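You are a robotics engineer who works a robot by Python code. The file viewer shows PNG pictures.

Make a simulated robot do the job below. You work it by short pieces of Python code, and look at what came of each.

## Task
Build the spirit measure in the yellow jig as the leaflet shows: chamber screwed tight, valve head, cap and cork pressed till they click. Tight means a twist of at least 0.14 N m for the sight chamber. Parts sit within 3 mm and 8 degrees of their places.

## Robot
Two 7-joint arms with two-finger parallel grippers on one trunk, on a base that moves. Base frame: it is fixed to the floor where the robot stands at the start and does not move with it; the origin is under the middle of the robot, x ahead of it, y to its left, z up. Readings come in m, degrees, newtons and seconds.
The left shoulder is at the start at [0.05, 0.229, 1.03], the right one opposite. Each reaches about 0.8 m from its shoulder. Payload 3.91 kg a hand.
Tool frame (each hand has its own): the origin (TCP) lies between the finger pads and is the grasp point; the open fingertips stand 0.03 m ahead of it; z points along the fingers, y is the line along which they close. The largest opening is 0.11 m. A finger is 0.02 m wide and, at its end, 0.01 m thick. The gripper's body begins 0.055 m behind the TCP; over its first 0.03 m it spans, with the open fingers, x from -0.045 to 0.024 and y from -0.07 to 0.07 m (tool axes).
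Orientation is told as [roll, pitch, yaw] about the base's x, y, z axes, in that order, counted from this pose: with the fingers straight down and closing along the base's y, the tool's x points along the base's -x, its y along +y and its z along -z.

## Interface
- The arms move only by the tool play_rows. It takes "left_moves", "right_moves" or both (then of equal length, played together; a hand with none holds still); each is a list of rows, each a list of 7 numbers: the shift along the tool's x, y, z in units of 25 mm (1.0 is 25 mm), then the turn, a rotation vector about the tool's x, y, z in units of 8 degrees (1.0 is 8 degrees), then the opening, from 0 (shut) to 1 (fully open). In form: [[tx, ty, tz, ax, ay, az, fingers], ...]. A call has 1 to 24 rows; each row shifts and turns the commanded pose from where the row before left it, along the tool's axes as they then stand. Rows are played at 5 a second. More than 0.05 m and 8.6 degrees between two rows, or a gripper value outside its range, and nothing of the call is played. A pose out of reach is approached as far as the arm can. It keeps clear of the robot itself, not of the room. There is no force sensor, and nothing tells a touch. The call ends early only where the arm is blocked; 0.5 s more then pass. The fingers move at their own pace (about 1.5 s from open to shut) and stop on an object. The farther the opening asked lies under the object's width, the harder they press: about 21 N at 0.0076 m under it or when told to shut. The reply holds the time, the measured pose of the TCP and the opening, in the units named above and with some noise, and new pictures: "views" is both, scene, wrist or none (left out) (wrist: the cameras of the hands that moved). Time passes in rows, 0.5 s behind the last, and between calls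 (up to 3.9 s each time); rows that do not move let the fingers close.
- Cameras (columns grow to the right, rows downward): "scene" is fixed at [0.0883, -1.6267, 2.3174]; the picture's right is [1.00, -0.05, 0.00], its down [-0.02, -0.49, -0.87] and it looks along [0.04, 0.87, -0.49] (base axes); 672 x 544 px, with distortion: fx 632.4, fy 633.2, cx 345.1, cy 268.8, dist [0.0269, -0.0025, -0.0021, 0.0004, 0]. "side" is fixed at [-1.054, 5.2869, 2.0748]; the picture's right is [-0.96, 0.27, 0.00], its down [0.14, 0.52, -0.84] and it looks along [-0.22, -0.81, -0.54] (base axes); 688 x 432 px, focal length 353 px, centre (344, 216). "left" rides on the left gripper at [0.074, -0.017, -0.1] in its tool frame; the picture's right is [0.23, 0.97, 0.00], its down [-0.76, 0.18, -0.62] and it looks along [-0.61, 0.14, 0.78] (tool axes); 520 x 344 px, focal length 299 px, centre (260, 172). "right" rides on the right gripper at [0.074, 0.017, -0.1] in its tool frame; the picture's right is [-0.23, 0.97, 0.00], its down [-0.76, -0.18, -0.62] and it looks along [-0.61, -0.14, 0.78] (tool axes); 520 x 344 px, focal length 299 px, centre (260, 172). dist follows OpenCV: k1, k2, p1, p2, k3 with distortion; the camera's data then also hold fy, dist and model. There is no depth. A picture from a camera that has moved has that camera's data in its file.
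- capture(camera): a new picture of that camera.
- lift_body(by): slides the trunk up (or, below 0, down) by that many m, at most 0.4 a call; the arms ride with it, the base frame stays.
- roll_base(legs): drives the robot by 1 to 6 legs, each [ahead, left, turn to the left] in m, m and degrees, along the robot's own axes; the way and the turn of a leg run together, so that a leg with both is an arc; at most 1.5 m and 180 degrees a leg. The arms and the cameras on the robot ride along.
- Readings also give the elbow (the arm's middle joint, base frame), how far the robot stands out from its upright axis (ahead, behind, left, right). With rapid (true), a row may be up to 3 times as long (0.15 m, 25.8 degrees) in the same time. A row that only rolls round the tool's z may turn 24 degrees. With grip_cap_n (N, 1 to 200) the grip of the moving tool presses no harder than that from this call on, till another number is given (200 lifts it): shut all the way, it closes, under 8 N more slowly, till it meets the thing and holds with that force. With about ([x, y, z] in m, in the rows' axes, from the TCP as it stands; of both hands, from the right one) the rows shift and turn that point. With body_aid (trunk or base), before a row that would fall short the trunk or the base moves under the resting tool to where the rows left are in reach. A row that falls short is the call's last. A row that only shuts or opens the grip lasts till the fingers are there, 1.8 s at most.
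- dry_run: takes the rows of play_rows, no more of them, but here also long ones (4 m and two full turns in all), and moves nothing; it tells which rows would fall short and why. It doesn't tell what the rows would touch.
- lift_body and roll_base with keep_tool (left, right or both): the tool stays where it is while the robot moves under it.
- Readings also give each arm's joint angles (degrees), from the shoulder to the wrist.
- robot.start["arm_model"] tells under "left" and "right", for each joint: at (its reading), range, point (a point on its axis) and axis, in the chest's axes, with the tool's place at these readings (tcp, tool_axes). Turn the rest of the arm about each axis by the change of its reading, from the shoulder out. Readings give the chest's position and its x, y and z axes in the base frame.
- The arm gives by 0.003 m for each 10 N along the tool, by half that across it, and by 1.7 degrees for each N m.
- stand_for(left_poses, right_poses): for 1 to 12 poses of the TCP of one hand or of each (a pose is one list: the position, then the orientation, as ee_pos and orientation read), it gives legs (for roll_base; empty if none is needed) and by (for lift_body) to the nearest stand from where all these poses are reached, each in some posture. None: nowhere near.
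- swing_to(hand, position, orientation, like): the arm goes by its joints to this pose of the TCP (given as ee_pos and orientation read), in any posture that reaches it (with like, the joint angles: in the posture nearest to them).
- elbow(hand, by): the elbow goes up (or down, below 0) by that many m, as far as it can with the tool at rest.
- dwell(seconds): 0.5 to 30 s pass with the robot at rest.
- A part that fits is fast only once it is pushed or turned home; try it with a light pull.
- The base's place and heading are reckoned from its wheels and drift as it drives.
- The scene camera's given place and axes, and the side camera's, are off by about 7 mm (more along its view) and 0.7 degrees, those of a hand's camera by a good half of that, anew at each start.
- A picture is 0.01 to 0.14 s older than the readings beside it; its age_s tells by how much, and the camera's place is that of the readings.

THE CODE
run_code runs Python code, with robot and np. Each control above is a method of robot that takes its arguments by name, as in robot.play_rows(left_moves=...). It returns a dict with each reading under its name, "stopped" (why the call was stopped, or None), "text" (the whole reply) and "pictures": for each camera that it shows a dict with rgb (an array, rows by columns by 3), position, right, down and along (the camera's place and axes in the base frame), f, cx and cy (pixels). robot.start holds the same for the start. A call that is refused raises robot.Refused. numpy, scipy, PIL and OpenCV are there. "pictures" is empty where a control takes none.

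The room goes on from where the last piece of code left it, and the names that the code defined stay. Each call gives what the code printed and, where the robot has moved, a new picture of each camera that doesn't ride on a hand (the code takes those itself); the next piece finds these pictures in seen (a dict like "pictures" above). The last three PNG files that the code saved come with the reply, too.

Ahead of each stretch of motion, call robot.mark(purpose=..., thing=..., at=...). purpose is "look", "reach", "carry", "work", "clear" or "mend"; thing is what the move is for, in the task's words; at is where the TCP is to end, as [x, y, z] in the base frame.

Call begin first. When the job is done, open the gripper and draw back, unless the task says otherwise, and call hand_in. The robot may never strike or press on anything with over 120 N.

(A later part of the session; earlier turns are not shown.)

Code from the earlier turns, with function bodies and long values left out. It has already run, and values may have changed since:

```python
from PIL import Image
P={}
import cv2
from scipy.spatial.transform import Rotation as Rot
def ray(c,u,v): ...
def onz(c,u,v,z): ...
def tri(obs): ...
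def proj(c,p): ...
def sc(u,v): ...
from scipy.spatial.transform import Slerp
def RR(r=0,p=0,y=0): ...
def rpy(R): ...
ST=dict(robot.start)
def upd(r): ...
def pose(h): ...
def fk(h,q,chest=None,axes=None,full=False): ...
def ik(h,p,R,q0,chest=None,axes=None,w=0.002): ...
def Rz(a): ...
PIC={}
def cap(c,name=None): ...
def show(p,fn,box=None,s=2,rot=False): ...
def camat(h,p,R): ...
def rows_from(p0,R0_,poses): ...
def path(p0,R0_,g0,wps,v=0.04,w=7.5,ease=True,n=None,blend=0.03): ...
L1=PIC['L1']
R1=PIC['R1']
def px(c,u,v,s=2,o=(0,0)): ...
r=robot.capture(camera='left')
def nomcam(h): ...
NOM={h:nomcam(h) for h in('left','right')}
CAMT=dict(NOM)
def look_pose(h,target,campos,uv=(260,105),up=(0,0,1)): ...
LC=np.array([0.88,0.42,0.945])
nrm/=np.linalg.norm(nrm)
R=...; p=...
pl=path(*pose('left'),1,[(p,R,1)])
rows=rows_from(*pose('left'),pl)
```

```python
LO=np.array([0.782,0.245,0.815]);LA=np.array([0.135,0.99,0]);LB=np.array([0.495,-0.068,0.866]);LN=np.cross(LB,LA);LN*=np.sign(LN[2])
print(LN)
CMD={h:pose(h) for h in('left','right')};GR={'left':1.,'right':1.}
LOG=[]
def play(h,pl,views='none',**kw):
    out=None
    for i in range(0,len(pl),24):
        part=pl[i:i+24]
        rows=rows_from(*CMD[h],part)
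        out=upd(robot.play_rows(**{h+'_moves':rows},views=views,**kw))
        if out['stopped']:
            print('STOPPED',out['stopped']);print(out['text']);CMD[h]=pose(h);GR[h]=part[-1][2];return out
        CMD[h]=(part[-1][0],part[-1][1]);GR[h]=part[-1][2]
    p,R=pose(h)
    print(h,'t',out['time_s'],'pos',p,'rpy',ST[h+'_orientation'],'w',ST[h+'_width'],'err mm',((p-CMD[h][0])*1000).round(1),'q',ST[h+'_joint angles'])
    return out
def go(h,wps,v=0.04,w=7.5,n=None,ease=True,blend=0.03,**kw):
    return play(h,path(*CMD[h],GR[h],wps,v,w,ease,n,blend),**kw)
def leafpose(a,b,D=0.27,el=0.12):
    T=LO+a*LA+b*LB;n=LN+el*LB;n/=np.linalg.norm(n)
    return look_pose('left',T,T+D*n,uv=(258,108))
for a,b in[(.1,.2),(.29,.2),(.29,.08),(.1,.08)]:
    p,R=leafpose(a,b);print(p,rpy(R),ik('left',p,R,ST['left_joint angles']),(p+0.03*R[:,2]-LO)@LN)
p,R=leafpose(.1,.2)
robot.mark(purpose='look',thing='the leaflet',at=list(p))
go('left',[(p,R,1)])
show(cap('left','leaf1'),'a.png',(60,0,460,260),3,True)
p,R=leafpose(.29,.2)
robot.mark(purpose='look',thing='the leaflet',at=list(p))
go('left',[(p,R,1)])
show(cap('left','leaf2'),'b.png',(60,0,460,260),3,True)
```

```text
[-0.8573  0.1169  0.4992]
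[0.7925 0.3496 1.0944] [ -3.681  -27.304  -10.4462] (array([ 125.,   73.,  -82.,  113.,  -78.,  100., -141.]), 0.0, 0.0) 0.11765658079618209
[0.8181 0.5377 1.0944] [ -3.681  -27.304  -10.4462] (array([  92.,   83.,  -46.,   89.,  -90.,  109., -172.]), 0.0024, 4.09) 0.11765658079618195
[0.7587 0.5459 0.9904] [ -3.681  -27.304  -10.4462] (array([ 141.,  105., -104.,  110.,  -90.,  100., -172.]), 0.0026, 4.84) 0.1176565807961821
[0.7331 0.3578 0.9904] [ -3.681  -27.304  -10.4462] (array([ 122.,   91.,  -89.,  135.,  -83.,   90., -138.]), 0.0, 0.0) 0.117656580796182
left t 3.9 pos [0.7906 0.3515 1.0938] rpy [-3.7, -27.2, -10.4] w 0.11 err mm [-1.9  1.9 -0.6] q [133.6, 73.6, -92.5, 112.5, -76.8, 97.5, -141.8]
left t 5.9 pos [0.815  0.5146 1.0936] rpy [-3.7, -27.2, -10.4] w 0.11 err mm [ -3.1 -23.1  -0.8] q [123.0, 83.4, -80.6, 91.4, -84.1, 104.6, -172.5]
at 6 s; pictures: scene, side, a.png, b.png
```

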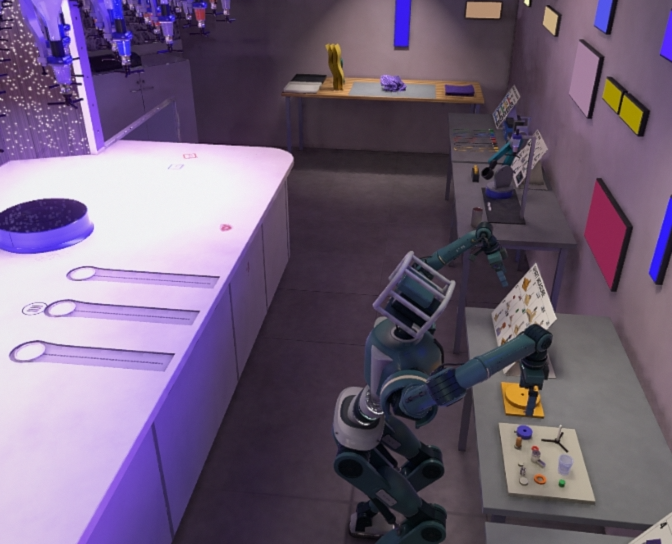

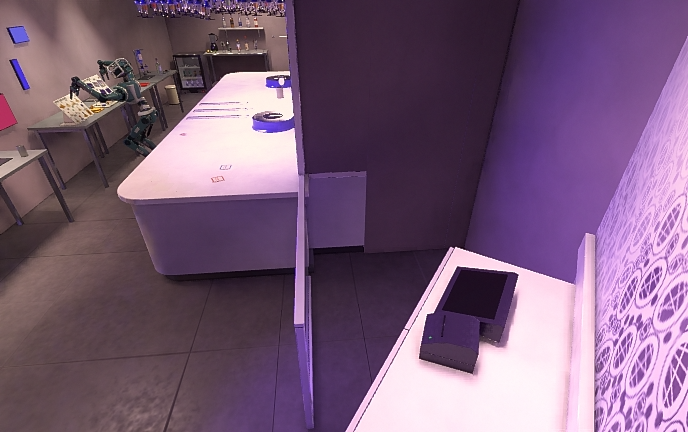

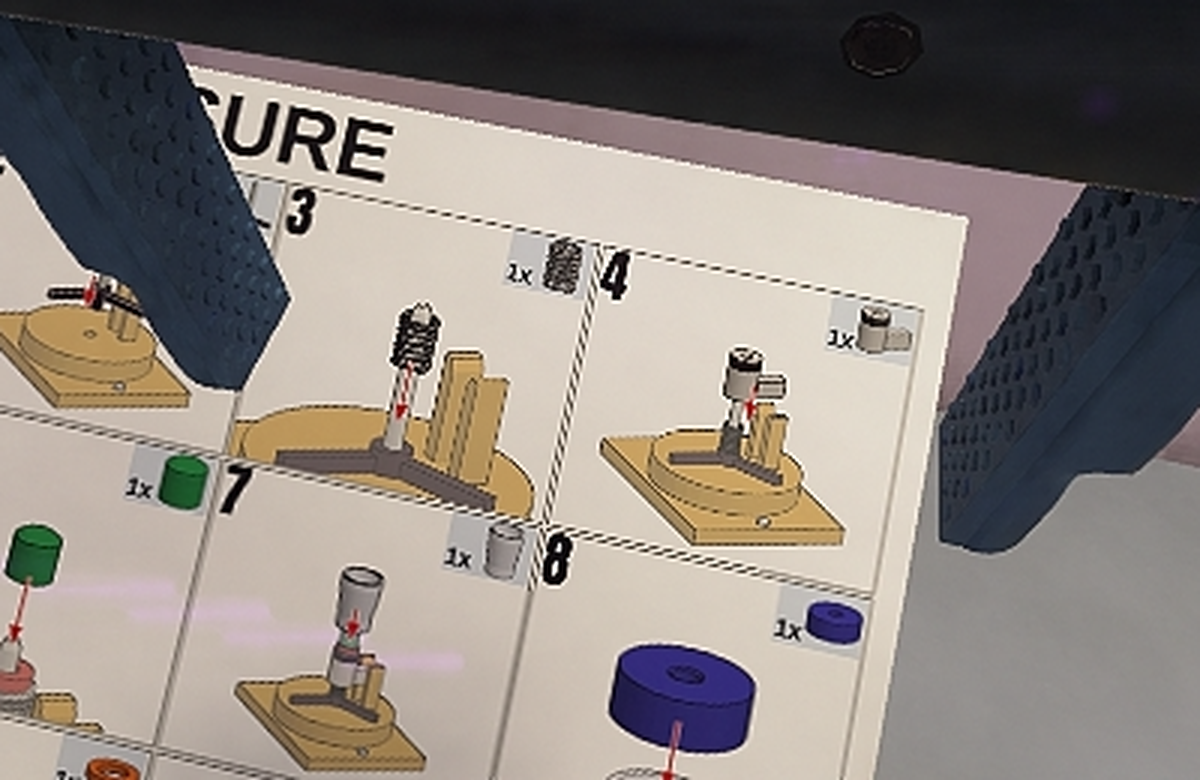

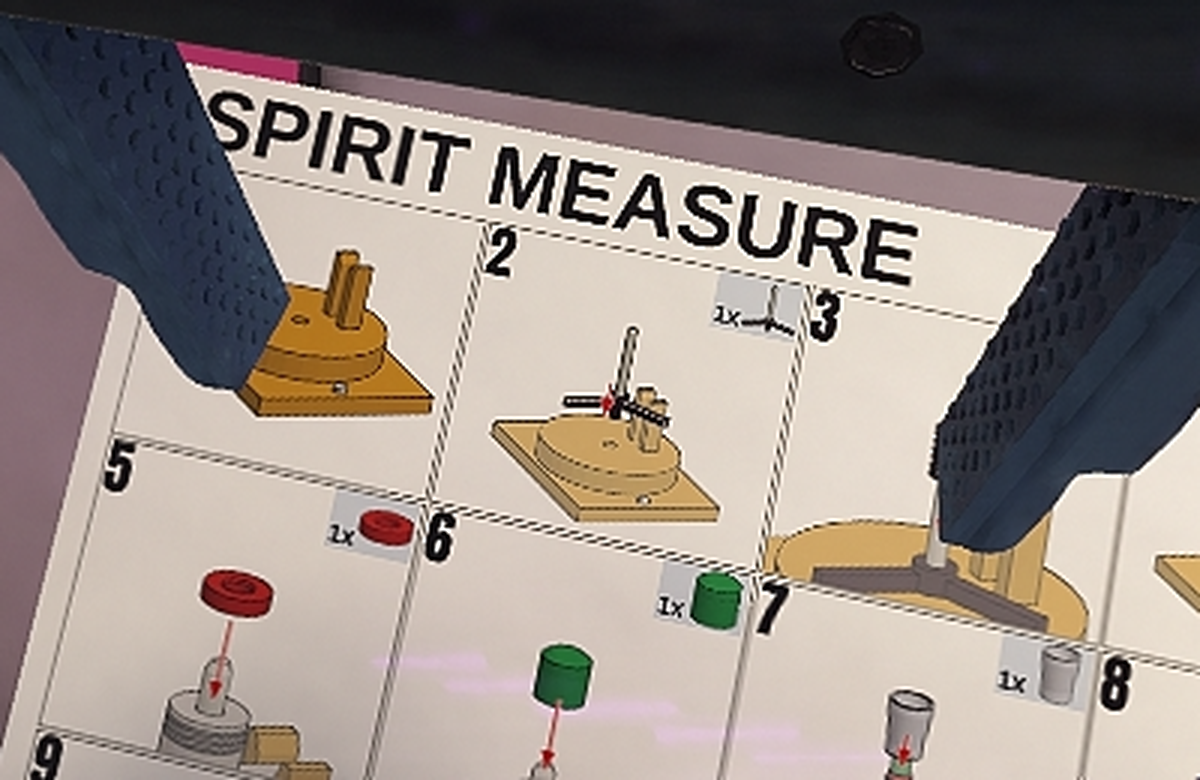

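```python
print(ST['text'])
CMD['left']=pose('left')
p,R=leafpose(.25,.065,D=0.26)
print(p,ik('left',p,R,ST['left_joint angles']))
robot.mark(purpose='look',thing='the leaflet',at=list(p))
go('left',[(p,R,1)])
show(cap('left','leaf3'),'a.png',(60,0,460,260),3,True)
```

```text
time_s: 5.9
left_ee_pos: [0.815, 0.5146, 1.0936]
left_orientation: [-3.7, -27.2, -10.4]
left_width: 0.11
left_joint angles: [123.0, 83.4, -80.6, 91.4, -84.1, 104.6, -172.5]
left_elbow: [0.5153, 0.5956, 1.0606]
left hand out of reach, approached as far as the arm can: row 5 (row 5: joint 7 at its end (1 is at the shoulder); short by 0.009 m and 0.0 degrees)
right_ee_pos: [0.6855, -0.2342, 1.1276]
right_orientation: [0.0, 0.1, -8.3]
right_width: 0.1099
right_joint angles: [-16.2, 139.2, 42.8, 95.5, -41.1, 98.7, -144.5]
right_elbow: [0.4157, -0.354, 1.2568]
left joints allow a turn about the tool's z of: [0.0, -340.0]
trunk travel left (down, up): [-0.25, 0.253]
robot x, y, heading: [0.3452, 0.0781, -8.2]
stands out: [0.428, 0.295, 0.585, 0.496]
chest position: [0.347, 0.0786, 1.027]
chest axes: [[0.9898, -0.1423, 0.0001], [0.1423, 0.9898, 0.0], [-0.0001, 0.0, 1.0]]
[0.7538 0.5062 0.9715] (array([ 119.,  106.,  -90.,  116.,  -85.,   91., -171.]), 0.0, 0.0)
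left t 7.2 pos [0.7504 0.5086 0.9746] rpy [-3.7, -27.3, -10.4] w 0.11 err mm [-3.4  2.4  3.1] q [113.4, 106.4, -86.1, 116.7, -84.4, 89.1, -171.7]
at 7 s; pictures: scene, side, a.png
```

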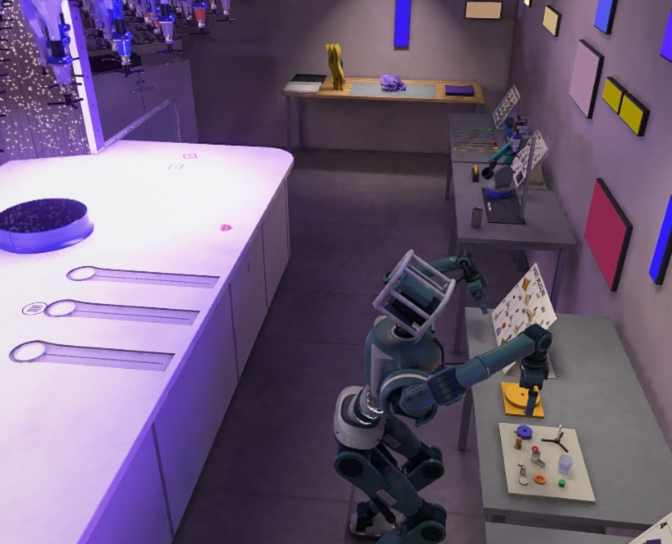

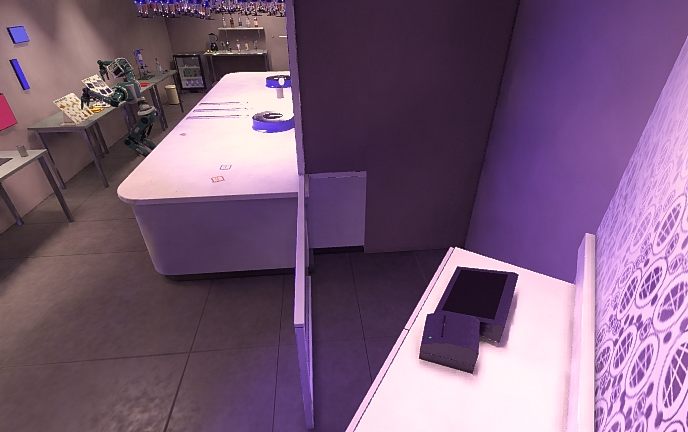

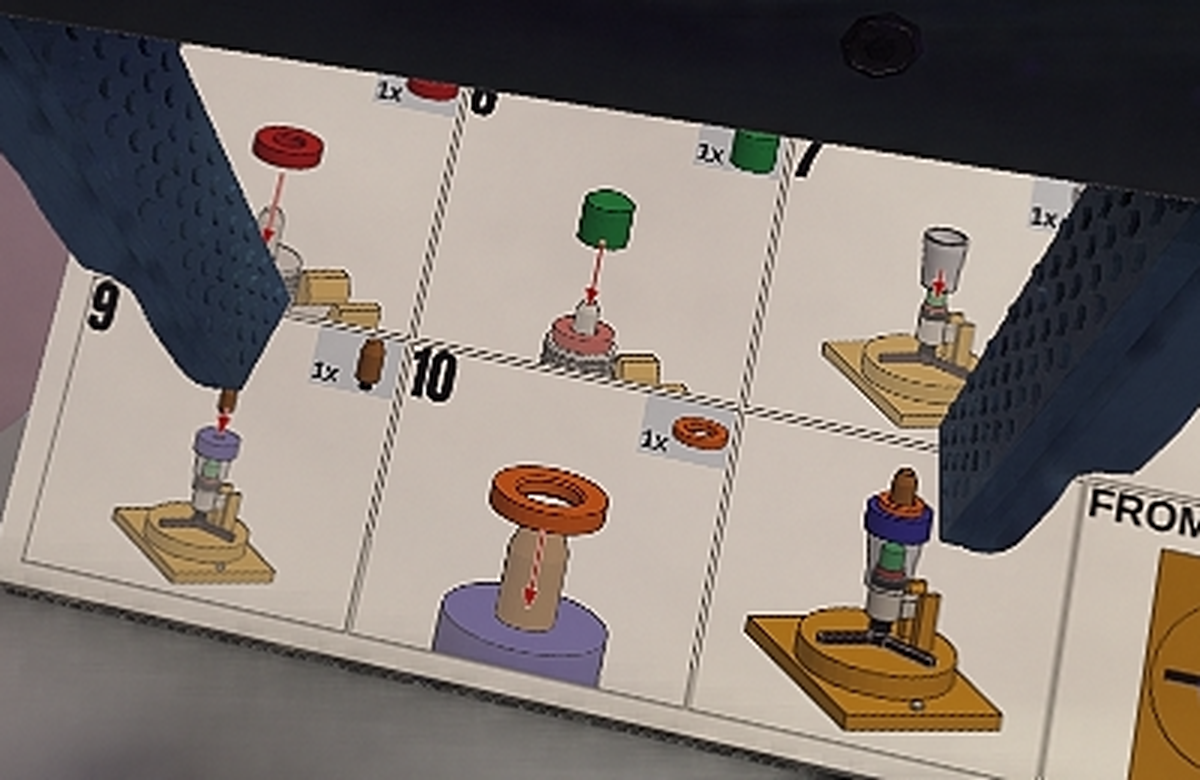

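```python
print(ST['text'])
p,R=leafpose(.085,.085,D=0.25)
print(p,ik('left',p,R,ST['left_joint angles']))
robot.mark(purpose='look',thing='the leaflet',at=list(p))
go('left',[(p,R,1)])
print(ST['text'])
show(cap('left','leaf4'),'a.png',(100,0,420,240),4,True)
show(PIC['leaf1'],'b.png',(170,60,380,200),6,True)
```

```text
time_s: 7.2
left_ee_pos: [0.7504, 0.5086, 0.9746]
left_orientation: [-3.7, -27.3, -10.4]
left_width: 0.11
left_joint angles: [113.4, 106.4, -86.1, 116.7, -84.4, 89.1, -171.7]
left_elbow: [0.4089, 0.6077, 1.0066]
right_ee_pos: [0.6855, -0.2343, 1.1274]
right_orientation: [-0.1, 0.1, -8.3]
right_width: 0.1099
right_joint angles: [-16.3, 138.8, 42.6, 96.4, -41.4, 98.0, -144.2]
right_elbow: [0.4174, -0.3607, 1.2617]
left joints allow a turn about the tool's z of: [0.0, -340.0]
trunk travel left (down, up): [-0.25, 0.253]
robot x, y, heading: [0.3452, 0.0781, -8.2]
stands out: [0.426, 0.295, 0.584, 0.498]
chest position: [0.3474, 0.0792, 1.0327]
chest axes: [[0.9898, -0.1423, 0.0], [0.1423, 0.9898, 0.0], [0.0, 0.0, 1.0]]
[0.7494 0.3404 0.9828] (array([ 114.,   87.,  -86.,  134.,  -86.,   87., -135.]), 0.0, 0.0)
left t 8.8 pos [0.7508 0.3427 0.9874] rpy [-3.7, -27.2, -10.3] w 0.11 err mm [1.4 2.3 4.6] q [109.6, 86.9, -80.8, 133.6, -85.9, 88.3, -135.3]
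time_s: 8.8
left_ee_pos: [0.7508, 0.3427, 0.9874]
left_orientation: [-3.7, -27.2, -10.3]
left_width: 0.11
left_joint angles: [109.6, 86.9, -80.8, 133.6, -85.9, 88.3, -135.3]
left_elbow: [0.5045, 0.6001, 1.05]
right_ee_pos: [0.6855, -0.2342, 1.1274]
right_orientation: [-0.1, 0.1, -8.3]
right_width: 0.1099
right_joint angles: [-16.3, 138.8, 42.6, 96.4, -41.4, 98.0, -144.2]
right_elbow: [0.4169, -0.3549, 1.2603]
left joints allow a turn about the tool's z of: [30.0, -300.0]
trunk travel left (down, up): [-0.25, 0.253]
robot x, y, heading: [0.3452, 0.0781, -8.2]
stands out: [0.426, 0.295, 0.6, 0.498]
chest position: [0.3474, 0.0792, 1.0326]
chest axes: [[0.9898, -0.1422, 0.0], [0.1422, 0.9898, 0.0], [0.0, 0.0, 1.0]]
at 9 s; pictures: scene, side, a.png, b.png
```

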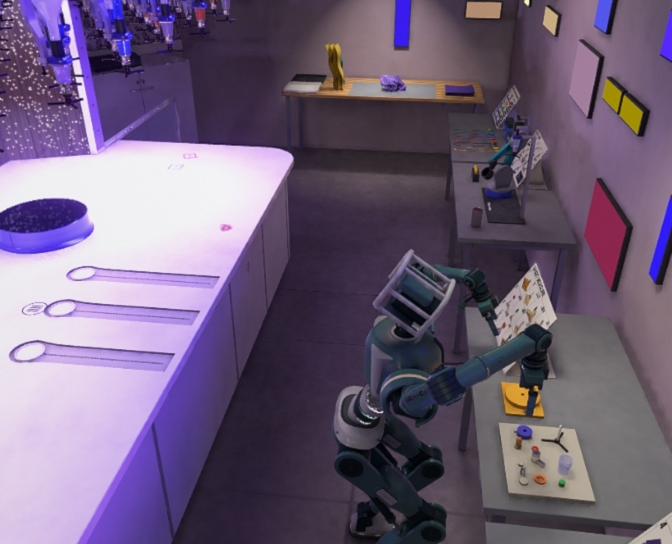

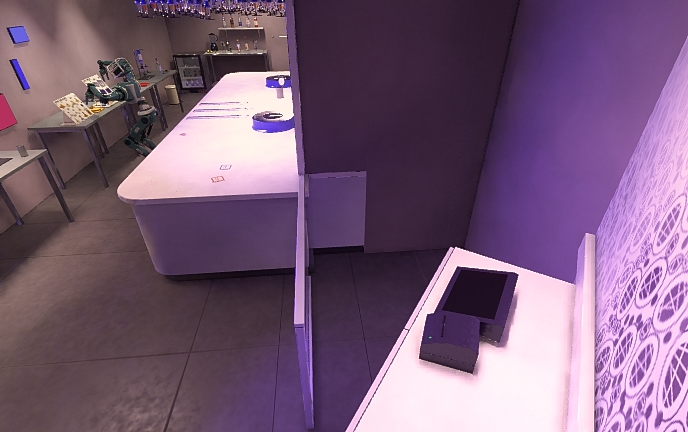

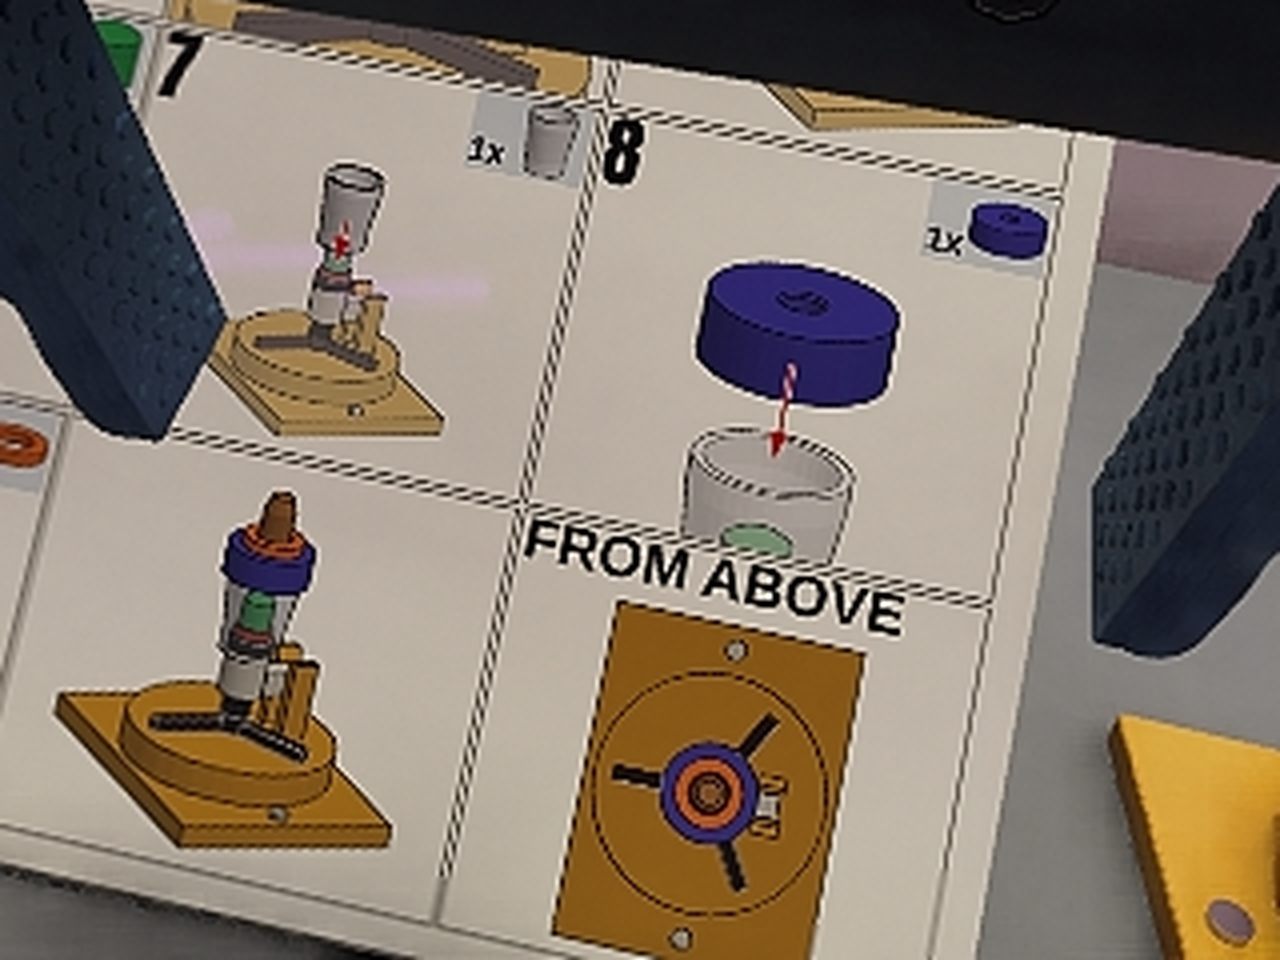

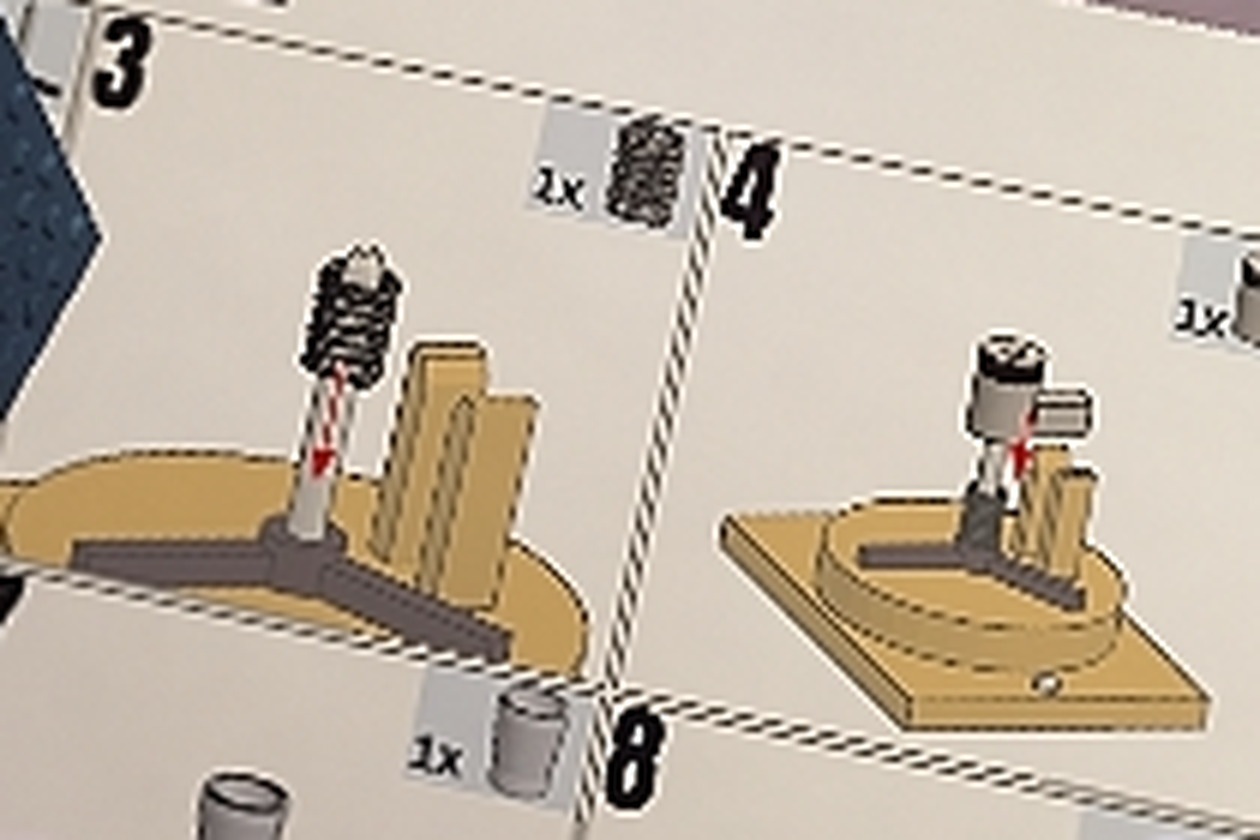

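```python
def capavg(c,name=None,n=6):
    ps=[robot.capture(camera=c)['pictures'][c] for i in range(n)]
    p=dict(ps[-1]);p['rgb']=np.mean([q['rgb'].astype(float) for q in ps],0).round().astype(np.uint8)
    for k in('position','right','down','along'): p[k]=np.mean([q[k] for q in ps],0)
    p['sd']=np.std([q['position'] for q in ps],0);p['cam']=c
    p['pixsd']=float(np.std([q['rgb'].astype(float) for q in ps],0).mean())
    p['ee']=pose(c) if c in('left','right') else None
    p['w']=ST.get(c+'_width')
    if name: PIC[name]=p
    return p
a=capavg('right','R1b');print(a['sd'],a['pixsd'],a['position'],PIC['R1']['position'])
p,R=pose('right');print(R.T@(a['position']-p),R.T@np.c_[a['right'],a['down'],a['along']])
b=capavg('left','leaf4b');print(b['sd'],b['pixsd'])
p,R=pose('left');print(R.T@(b['position']-p),R.T@np.c_[b['right'],b['down'],b['along']])
show(a,'a.png',(190,0,450,175),5,True)
show(L1,'b.png',(30,0,320,115),5,True)
s=capavg('scene','S1');show(s,'c.png',(495,375,600,500),9)
```

```text
[0. 0. 0.] 5.603168386413599 [ 0.6133 -0.2047  1.2276] [ 0.6154 -0.2038  1.2288]
[ 0.0759  0.0186 -0.1001] [[-0.2253 -0.7614 -0.6078]
 [ 0.9742 -0.1776 -0.1388]
 [-0.0022 -0.6235  0.7818]]
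[0. 0. 0.] 3.0550842769015607
[ 0.0742 -0.0182 -0.0998] [[ 0.2287 -0.762  -0.606 ]
 [ 0.9735  0.1777  0.1438]
 [-0.0018 -0.6227  0.7824]]
at 9 s; pictures: a.png, b.png, c.png
```

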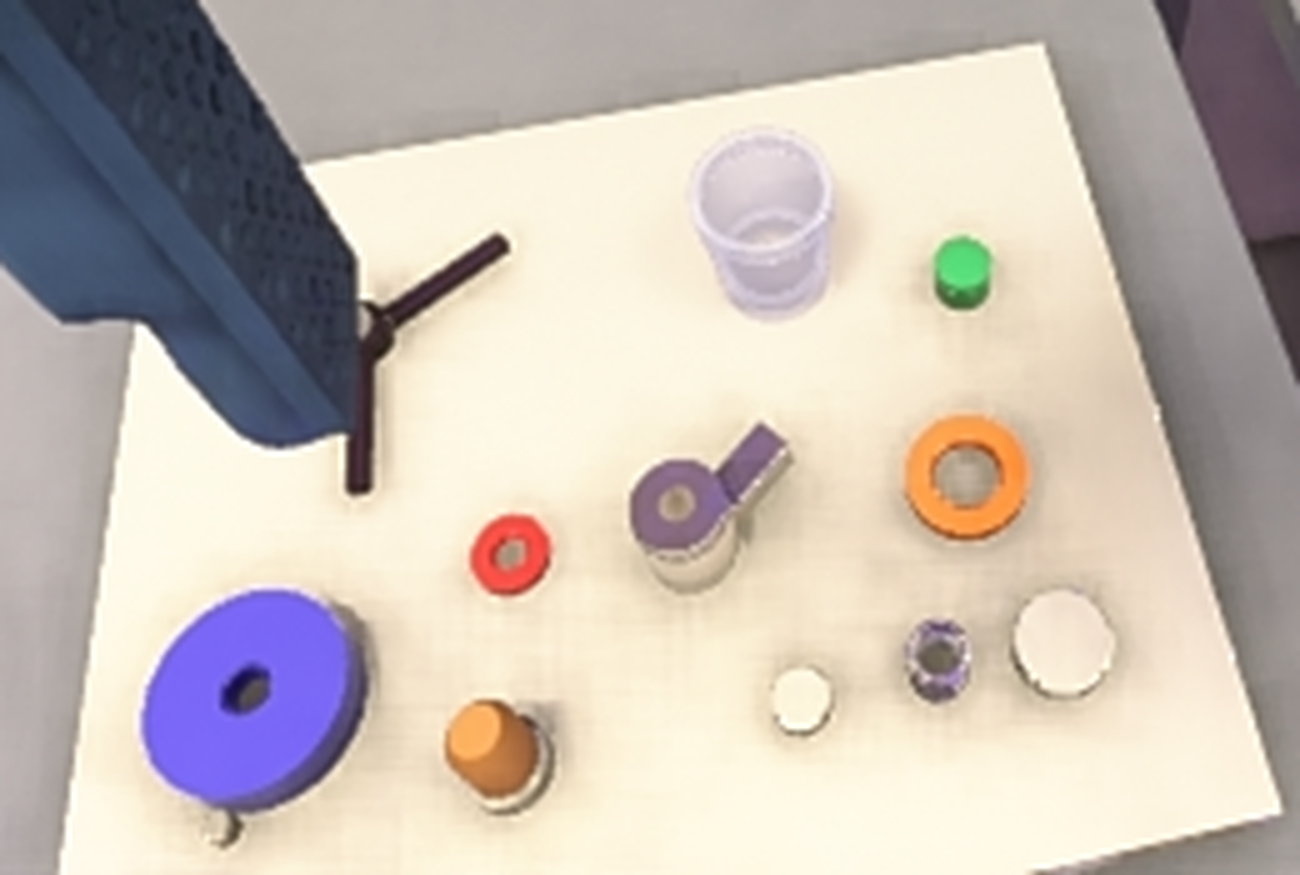

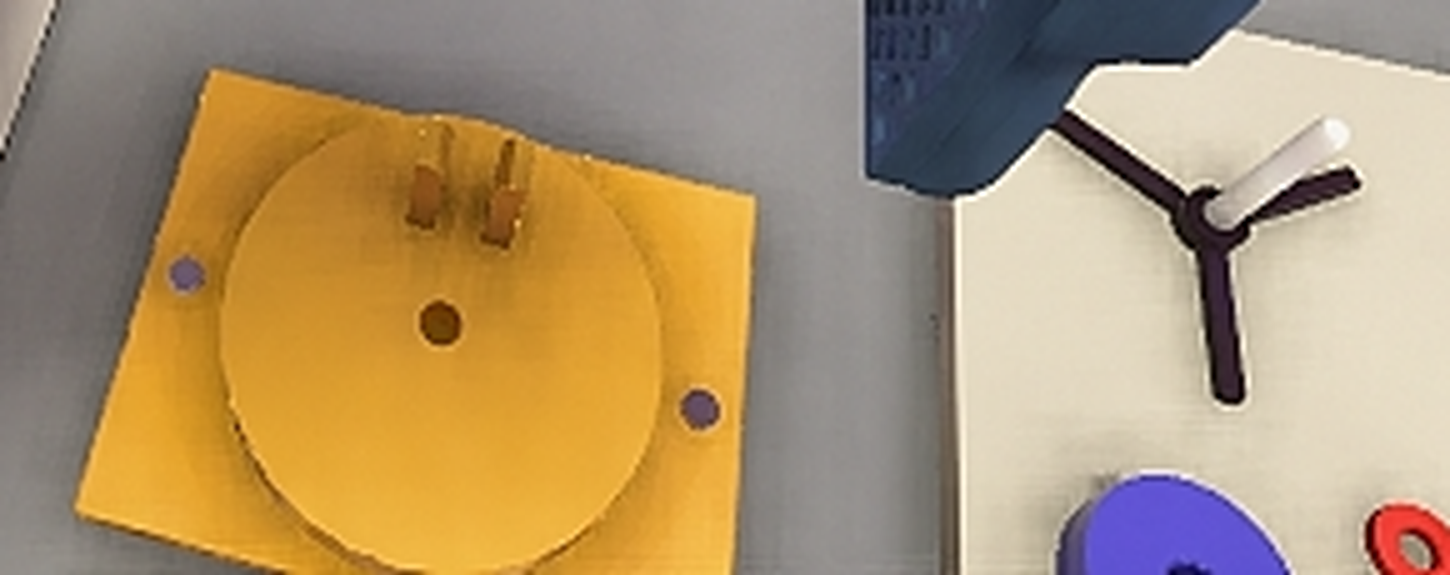

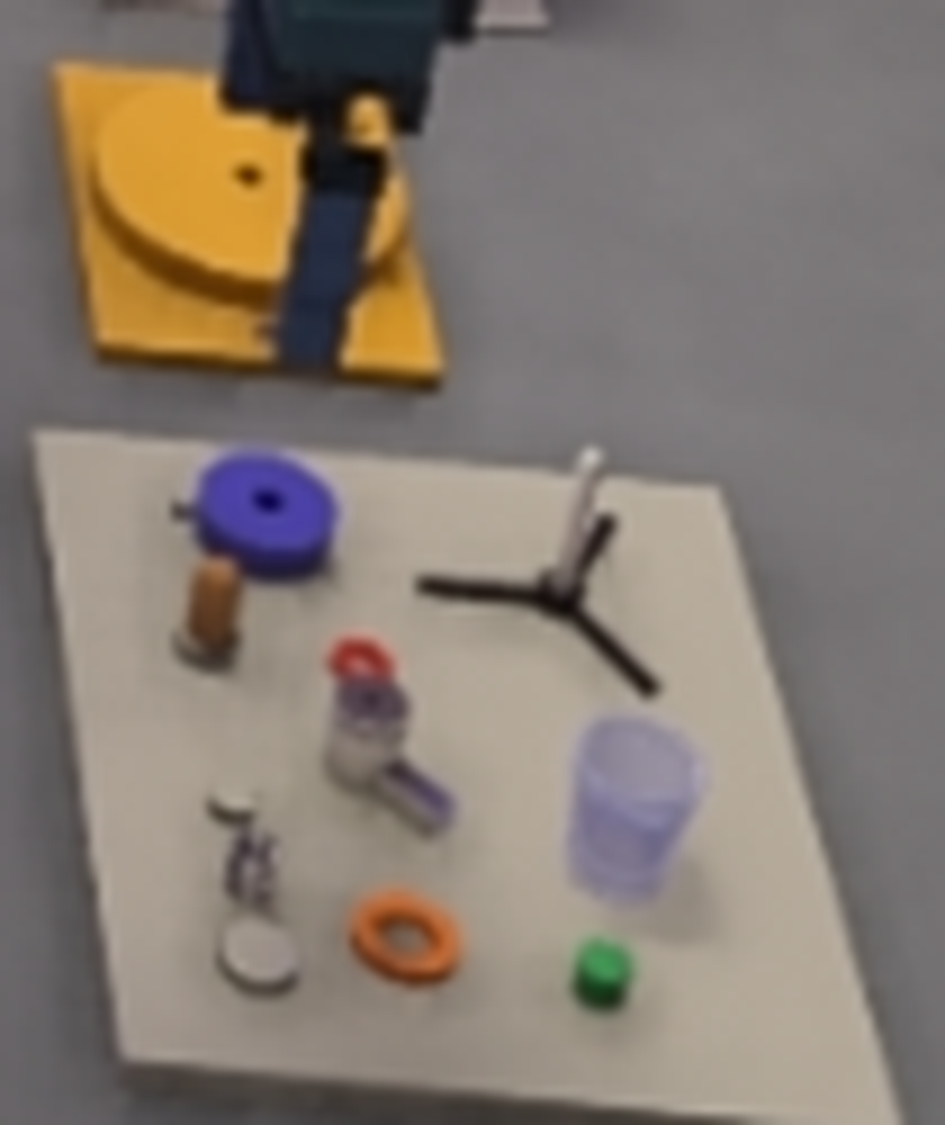

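```python
q0=np.array(ST['right_joint angles'])
pT=np.array([0.74,-0.19,1.02]);RT=RR(0,0,-9)
for seed in([110,45,-90,100,-70,100,-135],[95,45,-75,100,-80,110,-135],[140,45,-120,100,-60,100,-135]):
    q1=ik('right',pT,RT,seed);print(q1)
q1=ik('right',pT,RT,[110,45,-90,100,-70,100,-135])[0]
for s in np.linspace(0,1,9):
    p,R,pts=fk('right',q0+s*(q1-q0),full=True);print(round(s,2),p,rpy(R).round(0),pts[3])
JC=np.array([0.815,0.10,0.9])
for az in(120,135,150):
  for D,el in((0.26,15),(0.26,25)):
    cp=JC+D*np.array([np.cos(np.radians(az))*np.cos(np.radians(el)),np.sin(np.radians(az))*np.cos(np.radians(el)),np.sin(np.radians(el))])
    p,R=look_pose('left',JC,cp,uv=(258,108))
    tips=[p+R@np.array([0,s*.06,.03]) for s in(-1,1)]
    print(az,el,cp,p,rpy(R).round(0),ik('left',p,R,ST['left_joint angles']),[ (round(np.linalg.norm(t[:2]-JC[:2]),3),round((t-LO)@LN,3)) for t in tips])
```

```text
(array([ 115.,   47.,  -90.,  101.,  -69.,  104., -122.]), 0.0, 0.0)
(array([ 102.,   46.,  -72.,  101.,  -76.,  114., -119.]), 0.0, 0.0)
(array([ 136.,   43., -118.,  101.,  -58.,   90., -129.]), 0.0, 0.0)
0.0 [ 0.6854 -0.233   1.1276] [ 0.  0. -8.] [ 0.418  -0.3583  1.2609]
0.12 [ 0.648  -0.3266  1.1345] [  7.  -4. -24.] [ 0.3474 -0.3958  1.2275]
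0.25 [ 0.6162 -0.3872  1.1066] [ 16.  -2. -35.] [ 0.3047 -0.4264  1.1706]
0.38 [ 0.6106 -0.4086  1.0597] [ 24.   3. -39.] [ 0.2979 -0.449   1.1059]
0.5 [ 0.6334 -0.3922  1.0167] [ 30.   8. -36.] [ 0.3263 -0.4622  1.0515]
0.62 [ 0.6712 -0.3464  0.993 ] [ 31.  10. -28.] [ 0.3804 -0.4646  1.0223]
0.75 [ 0.7067 -0.286   0.9904] [ 26.   9. -20.] [ 0.4448 -0.4545  1.0268]
0.88 [ 0.73   -0.2283  1.0012] [ 16.   6. -13.] [ 0.5019 -0.4312  1.0648]
1.0 [ 0.7423 -0.1892  1.0195] [ 1.  0. -9.] [ 0.5367 -0.3946  1.1281]
120 15 [0.6894 0.3175 0.9673] [0.7565 0.2118 0.9574] [ -2. -49. -64.] (array([  45.,   72.,  -27.,  136.,  -90.,   65., -172.]), 0.0033, 6.49) [(np.float64(0.123), np.float64(0.114)), (np.float64(0.116), np.float64(0.025))]
120 25 [0.6972 0.3041 1.0099] [0.7625 0.2015 0.9784] [ -3. -39. -63.] (array([  51.,   52.,  -20.,  129.,  -90.,   94., -172.]), 0.001, 1.78) [(np.float64(0.116), np.float64(0.118)), (np.float64(0.11), np.float64(0.029))]
135 15 [0.6374 0.2776 0.9673] [0.7296 0.1929 0.9574] [ -2. -49. -49.] (array([  32.,   42.,   -5.,  144., -107.,   98., -161.]), 0.0023, 2.45) [(np.float64(0.123), np.float64(0.122)), (np.float64(0.116), np.float64(0.05))]
135 25 [0.6484 0.2666 1.0099] [0.738  0.1845 0.9784] [ -3. -39. -48.] (array([ 103.,   70.,  -81.,  138.,  -88.,   65., -148.]), 0.0, 0.0) [(np.float64(0.116), np.float64(0.125)), (np.float64(0.11), np.float64(0.053))]
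150 15 [0.5975 0.2256 0.9673] [0.7084 0.1676 0.9574] [ -2. -49. -34.] (array([  49.,   33.,  -21.,  144., -113.,  115., -136.]), 0.0117, 12.39) [(np.float64(0.123), np.float64(0.123)), (np.float64(0.116), np.float64(0.073))]
150 25 [0.6109 0.2178 1.0099] [0.7187 0.1617 0.9784] [ -3. -39. -33.] (array([  86.,   56.,  -60.,  144., -102.,   86., -120.]), 0.0005, 0.49) [(np.float64(0.116), np.float64(0.125)), (np.float64(0.11), np.float64(0.075))]
at 9 s; pictures: none, as the robot has not moved
```

```python
for az in(125,130,135):
  for D,el in((0.29,18),(0.29,24)):
    cp=JC+D*np.array([np.cos(np.radians(az))*np.cos(np.radians(el)),np.sin(np.radians(az))*np.cos(np.radians(el)),np.sin(np.radians(el))])
    p,R=look_pose('left',JC,cp,uv=(258,112))
    tips=[p+R@np.array([0,s*.06,.03]) for s in(-1,1)]
    print(az,el,cp,p,rpy(R).round(0),ik('left',p,R,ST['left_joint angles']),[ (round(float(np.linalg.norm(t[:2]-JC[:2])),3),round(float((t-LO)@LN),3)) for t in tips])
    rows=rows_from(*pose('left'),path(*pose('left'),1,[(p,R,1)]))
    print(robot.dry_run(left_moves=rows)['text'])
```

```text
125 18 [0.6568 0.3259 0.9896] [0.7321 0.227  0.9716] [ -2. -45. -59.] (array([  32.,   55.,   -1.,  138.,  -90.,   90., -172.]), 0.0004, 0.7) [(0.148, 0.14), (0.139, 0.055)]
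every row is in reach
125 24 [0.663 0.317 1.018] [0.7368 0.2202 0.9871] [ -3. -39. -58.] (array([  91.,   78.,  -67.,  134.,  -76.,   67., -172.]), 0.0, 0.0) [(0.142, 0.143), (0.134, 0.058)]
every row is in reach
130 18 [0.6377 0.3113 0.9896] [0.7213 0.2193 0.9716] [ -2. -45. -54.] (array([ 103.,   85.,  -84.,  143.,  -83.,   56., -165.]), 0.0, 0.0) [(0.148, 0.144), (0.139, 0.065)]
every row is in reach
130 24 [0.6447 0.3029 1.018 ] [0.7267 0.213  0.9871] [ -3. -39. -53.] (array([ 104.,   78.,  -80.,  138.,  -79.,   65., -162.]), 0.0, 0.0) [(0.142, 0.147), (0.134, 0.068)]
every row is in reach
135 18 [0.62   0.295  0.9896] [0.7113 0.2107 0.9716] [ -2. -45. -49.] (array([  37.,   35.,    2.,  144., -100.,  113., -159.]), 0.0031, 3.42) [(0.148, 0.147), (0.139, 0.075)]
left hand would fall short: row 5, 6 (row 5: joint 4 at its end (1 is at the shoulder); short by 0.014 m and 4.0 degrees; the last pose is in reach with the trunk moved by -0.05 m; with body_aid the robot looks for a place from which the rows are in reach)
135 24 [0.6277 0.2873 1.018 ] [0.7171 0.2048 0.9871] [ -3. -39. -48.] (array([ 105.,   76.,  -79.,  142.,  -83.,   66., -151.]), 0.0, 0.0) [(0.142, 0.15), (0.134, 0.077)]
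every row is in reach
at 9 s; pictures: scene, side
```

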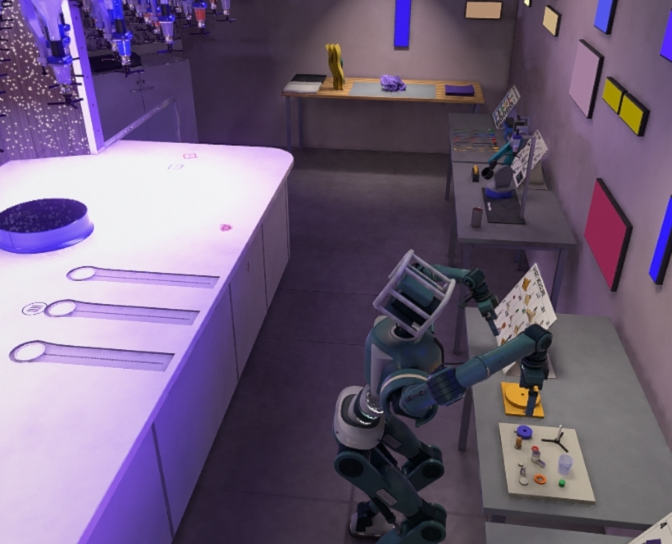

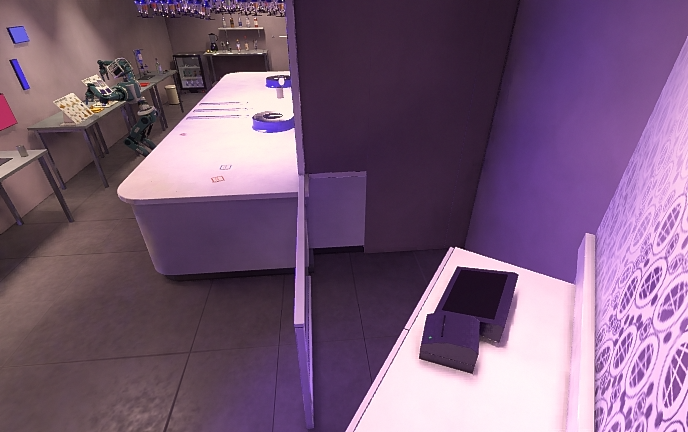

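```python
az,el,D=128,21,0.29
cp=JC+D*np.array([np.cos(np.radians(az))*np.cos(np.radians(el)),np.sin(np.radians(az))*np.cos(np.radians(el)),np.sin(np.radians(el))])
p,R=look_pose('left',JC,cp,uv=(258,112))
CMD['left']=pose('left')
robot.mark(purpose='clear',thing='the leaflet; the left hand rests facing the yellow jig',at=list(p))
go('left',[(p,R,1)])
robot.mark(purpose='reach',thing='the three-legged plunger with its stem',at=[0.74,-0.19,1.01])
r=upd(robot.swing_to(hand='right',position=[0.74,-0.19,1.01],orientation=[0,0,-9],like=[115,47,-90,101,-69,104,-122]))
print(r['text'])
CMD['right']=(np.array([0.74,-0.19,1.01]),RR(0,0,-9))
show(capavg('left','L2'),'a.png',(60,0,460,260),3,True)
show(capavg('right','R2'),'b.png',(100,0,520,240),3,True)
```

```text
left t 10.9 pos [0.7254 0.2171 0.9787] rpy [-2.2, -42.3, -55.9] w 0.11 err mm [-2.6 -2.3 -0.8] q [101.6, 81.8, -80.3, 139.7, -79.4, 60.4, -167.4]
time_s: 15.5
left_ee_pos: [0.7254, 0.2175, 0.9787]
left_orientation: [-2.3, -42.4, -55.7]
left_width: 0.11
left_joint angles: [103.8, 81.8, -81.9, 139.6, -78.9, 60.5, -167.4]
left_elbow: [0.5335, 0.5903, 1.0467]
right_ee_pos: [0.7391, -0.1906, 1.01]
right_orientation: [-0.1, 0.0, -9.1]
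right_width: 0.1099
right_joint angles: [111.5, 47.3, -86.4, 102.1, -71.2, 105.6, -121.1]
right_elbow: [0.5385, -0.3983, 1.1163]
trunk travel left (down, up): [-0.25, 0.253]
robot x, y, heading: [0.3452, 0.0781, -8.2]
stands out: [0.474, 0.295, 0.595, 0.506]
chest position: [0.3468, 0.0784, 1.029]
chest axes: [[0.9898, -0.1423, 0.0], [0.1423, 0.9898, 0.0], [0.0, 0.0, 1.0]]
at 15 s; pictures: scene, side, a.png, b.png
```

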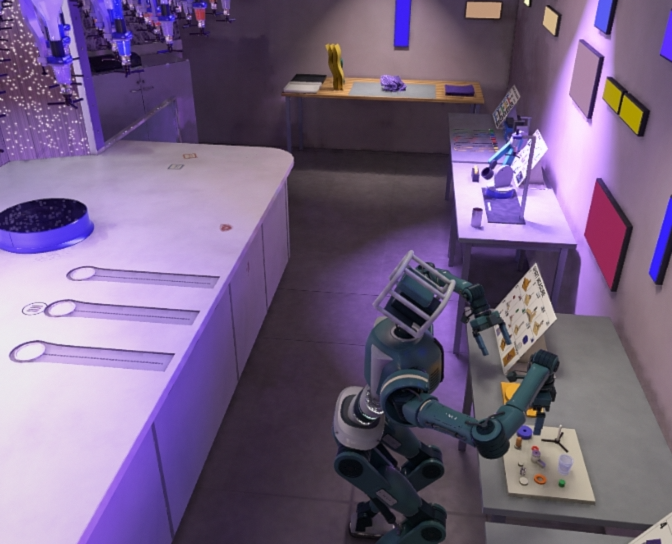

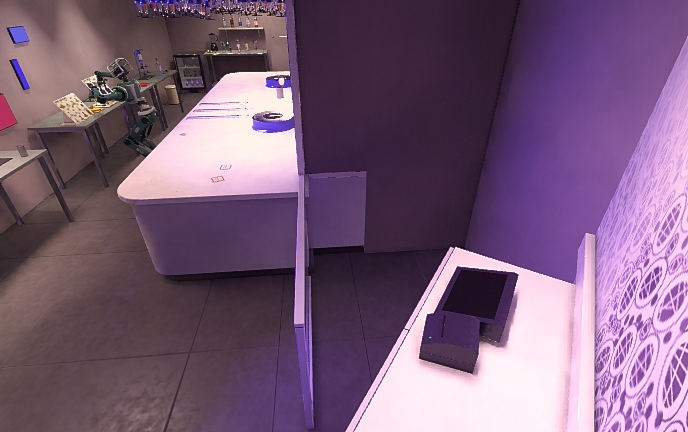

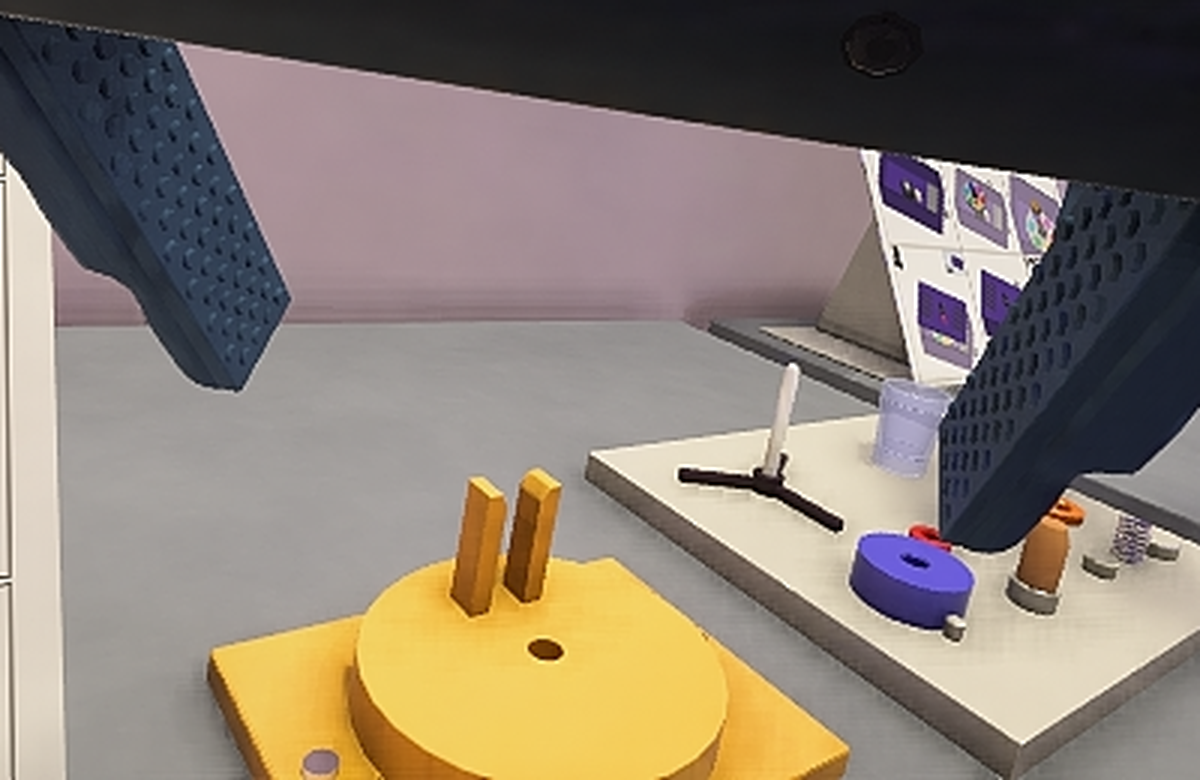

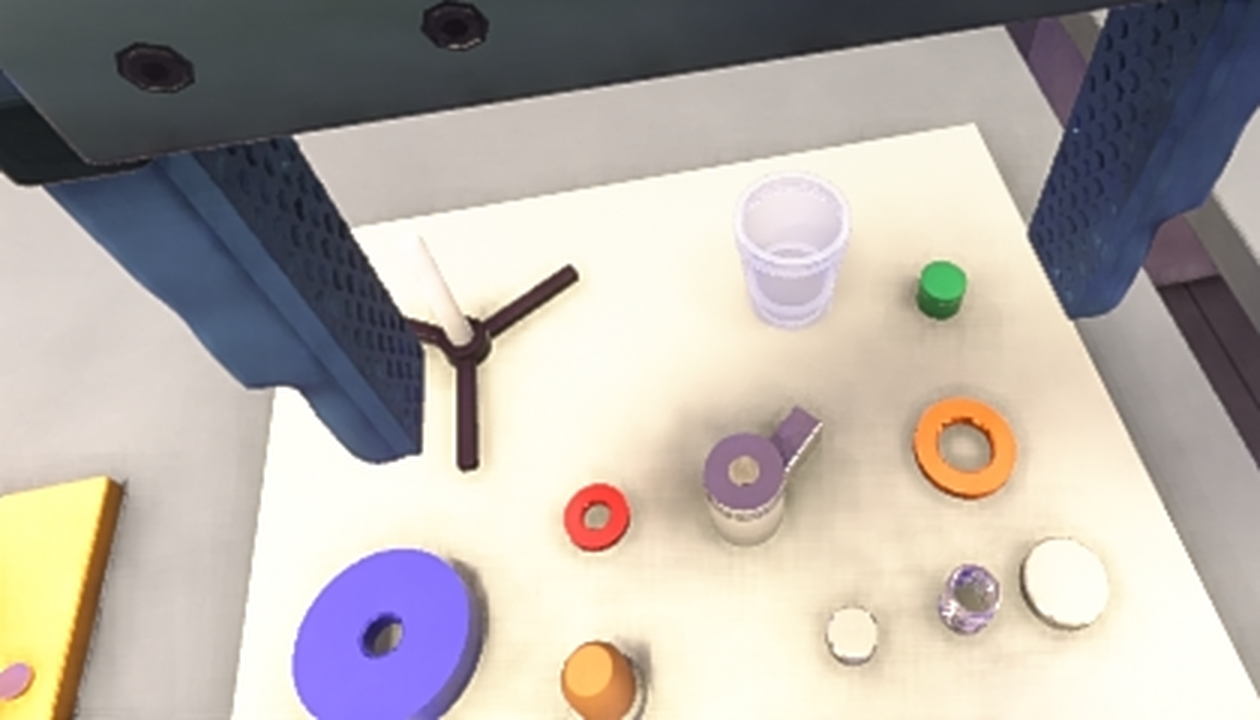

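```python
for n,p,o in [('L1',[0.7597,0.1388,1.1506],[-0.1,0,-8.1]),('leaf1',[0.7906,0.3515,1.0938],[-3.7,-27.2,-10.4]),('leaf2',[0.815,0.5146,1.0936],[-3.7,-27.2,-10.4]),('leaf3',[0.7504,0.5086,0.9746],[-3.7,-27.3,-10.4]),('leaf4',[0.7508,0.3427,0.9874],[-3.7,-27.2,-10.3])]:
    PIC[n]['ee']=(np.array(p),RR(*o));PIC[n]['cam']='left'
PIC['R1']['ee']=(np.array([0.6849,-0.2338,1.1273]),RR(-0.1,0.2,-8.3));PIC['R1']['cam']='right'
for n,c in PIC.items():
    if c.get('ee') is None: continue
    p,R=c['ee'];M=R.T@np.c_[c['right'],c['down'],c['along']]
    print(n,(R.T@(c['position']-p)*1000).round(1),np.degrees(Rot.from_matrix(M@NOM[c['cam']][1].T).as_rotvec()).round(2))
from PIL import ImageDraw
def grid(c,fn,box,s=8,rot=False,marks=None,step=10,gain=None):
    a=c['rgb']
    if gain: a=np.clip((a.astype(float)-gain[0])*255/(gain[1]-gain[0]),0,255).astype(np.uint8)
    im=Image.fromarray(a).crop(box).resize(((box[2]-box[0])*s,(box[3]-box[1])*s),Image.BICUBIC)
    d=ImageDraw.Draw(im)
    if marks is not None:
        for m in marks:
            col=m[1] if isinstance(m,tuple) else (0,255,255)
            for u,v in np.atleast_2d(m[0] if isinstance(m,tuple) else m):
                x,y=(u-box[0]+.5)*s,(v-box[1]+.5)*s;d.ellipse([x-1.2,y-1.2,x+1.2,y+1.2],fill=col)
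    if rot: im=im.rotate(180);d=ImageDraw.Draw(im)
    W,H=im.size
    for u in range(-(-box[0]//step)*step,box[2],step):
        x=(u-box[0]+.5)*s;x=W-x if rot else x;d.line([x,0,x,8],fill=(255,0,0));d.text((x+2,8),str(u),fill=(255,0,0))
    for v in range(-(-box[1]//step)*step,box[3],step):
        y=(v-box[1]+.5)*s;y=H-y if rot else y;d.line([0,y,8,y],fill=(255,0,0));d.text((9,y-5),str(v),fill=(255,0,0))
    if fn: im.save(fn)
    return im
# leaflet features
sift=cv2.SIFT_create(contrastThreshold=0.02)
def mask_left():
    m=np.zeros((344,520),np.uint8)
    cv2.fillPoly(m,[np.array([[0,0],[519,0],[519,235],[478,235],[440,160],[395,122],[376,122],[357,158],[392,238],[108,195],[153,125],[153,72],[118,68],[70,98],[0,165]])],255);return m
ML=mask_left()
KP={}
for n in['L1','leaf1','leaf2','leaf3','leaf4']:
    g=cv2.cvtColor(PIC[n]['rgb'],cv2.COLOR_RGB2GRAY);KP[n]=(g,)+tuple(sift.detectAndCompute(g,ML))
PAIRS=[]
ns=list(KP)
for i in range(5):
  for j in range(i+1,5):
    a,b=ns[i],ns[j]
    mm=[m for m,n2 in cv2.BFMatcher().knnMatch(KP[a][2],KP[b][2],k=2) if m.distance<0.75*n2.distance]
    if len(mm)<8: continue
    A_=np.float32([KP[a][1][m.queryIdx].pt for m in mm]);B_=np.float32([KP[b][1][m.trainIdx].pt for m in mm])
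    H,ok=cv2.findHomography(A_,B_,cv2.RANSAC,0.8);ok=ok.ravel()>0
    print(a,b,len(mm),ok.sum())
    if ok.sum()>=12: PAIRS.append((a,b,A_[ok]-0.25,B_[ok]-0.25))
grid(PIC['L2'],'a.png',(170,0,400,115),6)
grid(PIC['L1'],'b.png',(30,0,320,115),5)
grid(PIC['R2'],'c.png',(140,0,520,210),4)
```

```text
L1 [ 72.9 -17.5 -99.8] [-0.03  0.05  0.02]
R1 [  73.5   19.5 -101.3] [-0.2  -0.11 -0.12]
leaf1 [  73.2  -17.7 -100.6] [ 0.01 -0.13  0.04]
leaf2 [ 72.7 -17.1 -99.1] [-0.09 -0.06 -0.04]
leaf3 [ 73.9 -16.6 -99.3] [-0.18  0.15  0.08]
leaf4 [ 74.2 -18.2 -99.8] [-0.09  0.06 -0.05]
R1b [  75.9   18.6 -100.1] [-0.12 -0.04 -0.14]
leaf4b [ 74.2 -18.2 -99.8] [-0.09  0.06 -0.05]
L2 [ 73.7 -17.5 -99. ] [-0.06  0.06  0.11]
R2 [  73.2   19.8 -100.5] [-0.06 -0.05 -0.08]
L1 leaf1 15 6
L1 leaf2 10 5
L1 leaf3 19 8
L1 leaf4 15 7
leaf1 leaf2 81 60
leaf1 leaf3 43 13
leaf1 leaf4 39 20
leaf2 leaf3 32 6
leaf2 leaf4 31 7
leaf3 leaf4 83 49
at 15 s; pictures: a.png, b.png, c.png
```

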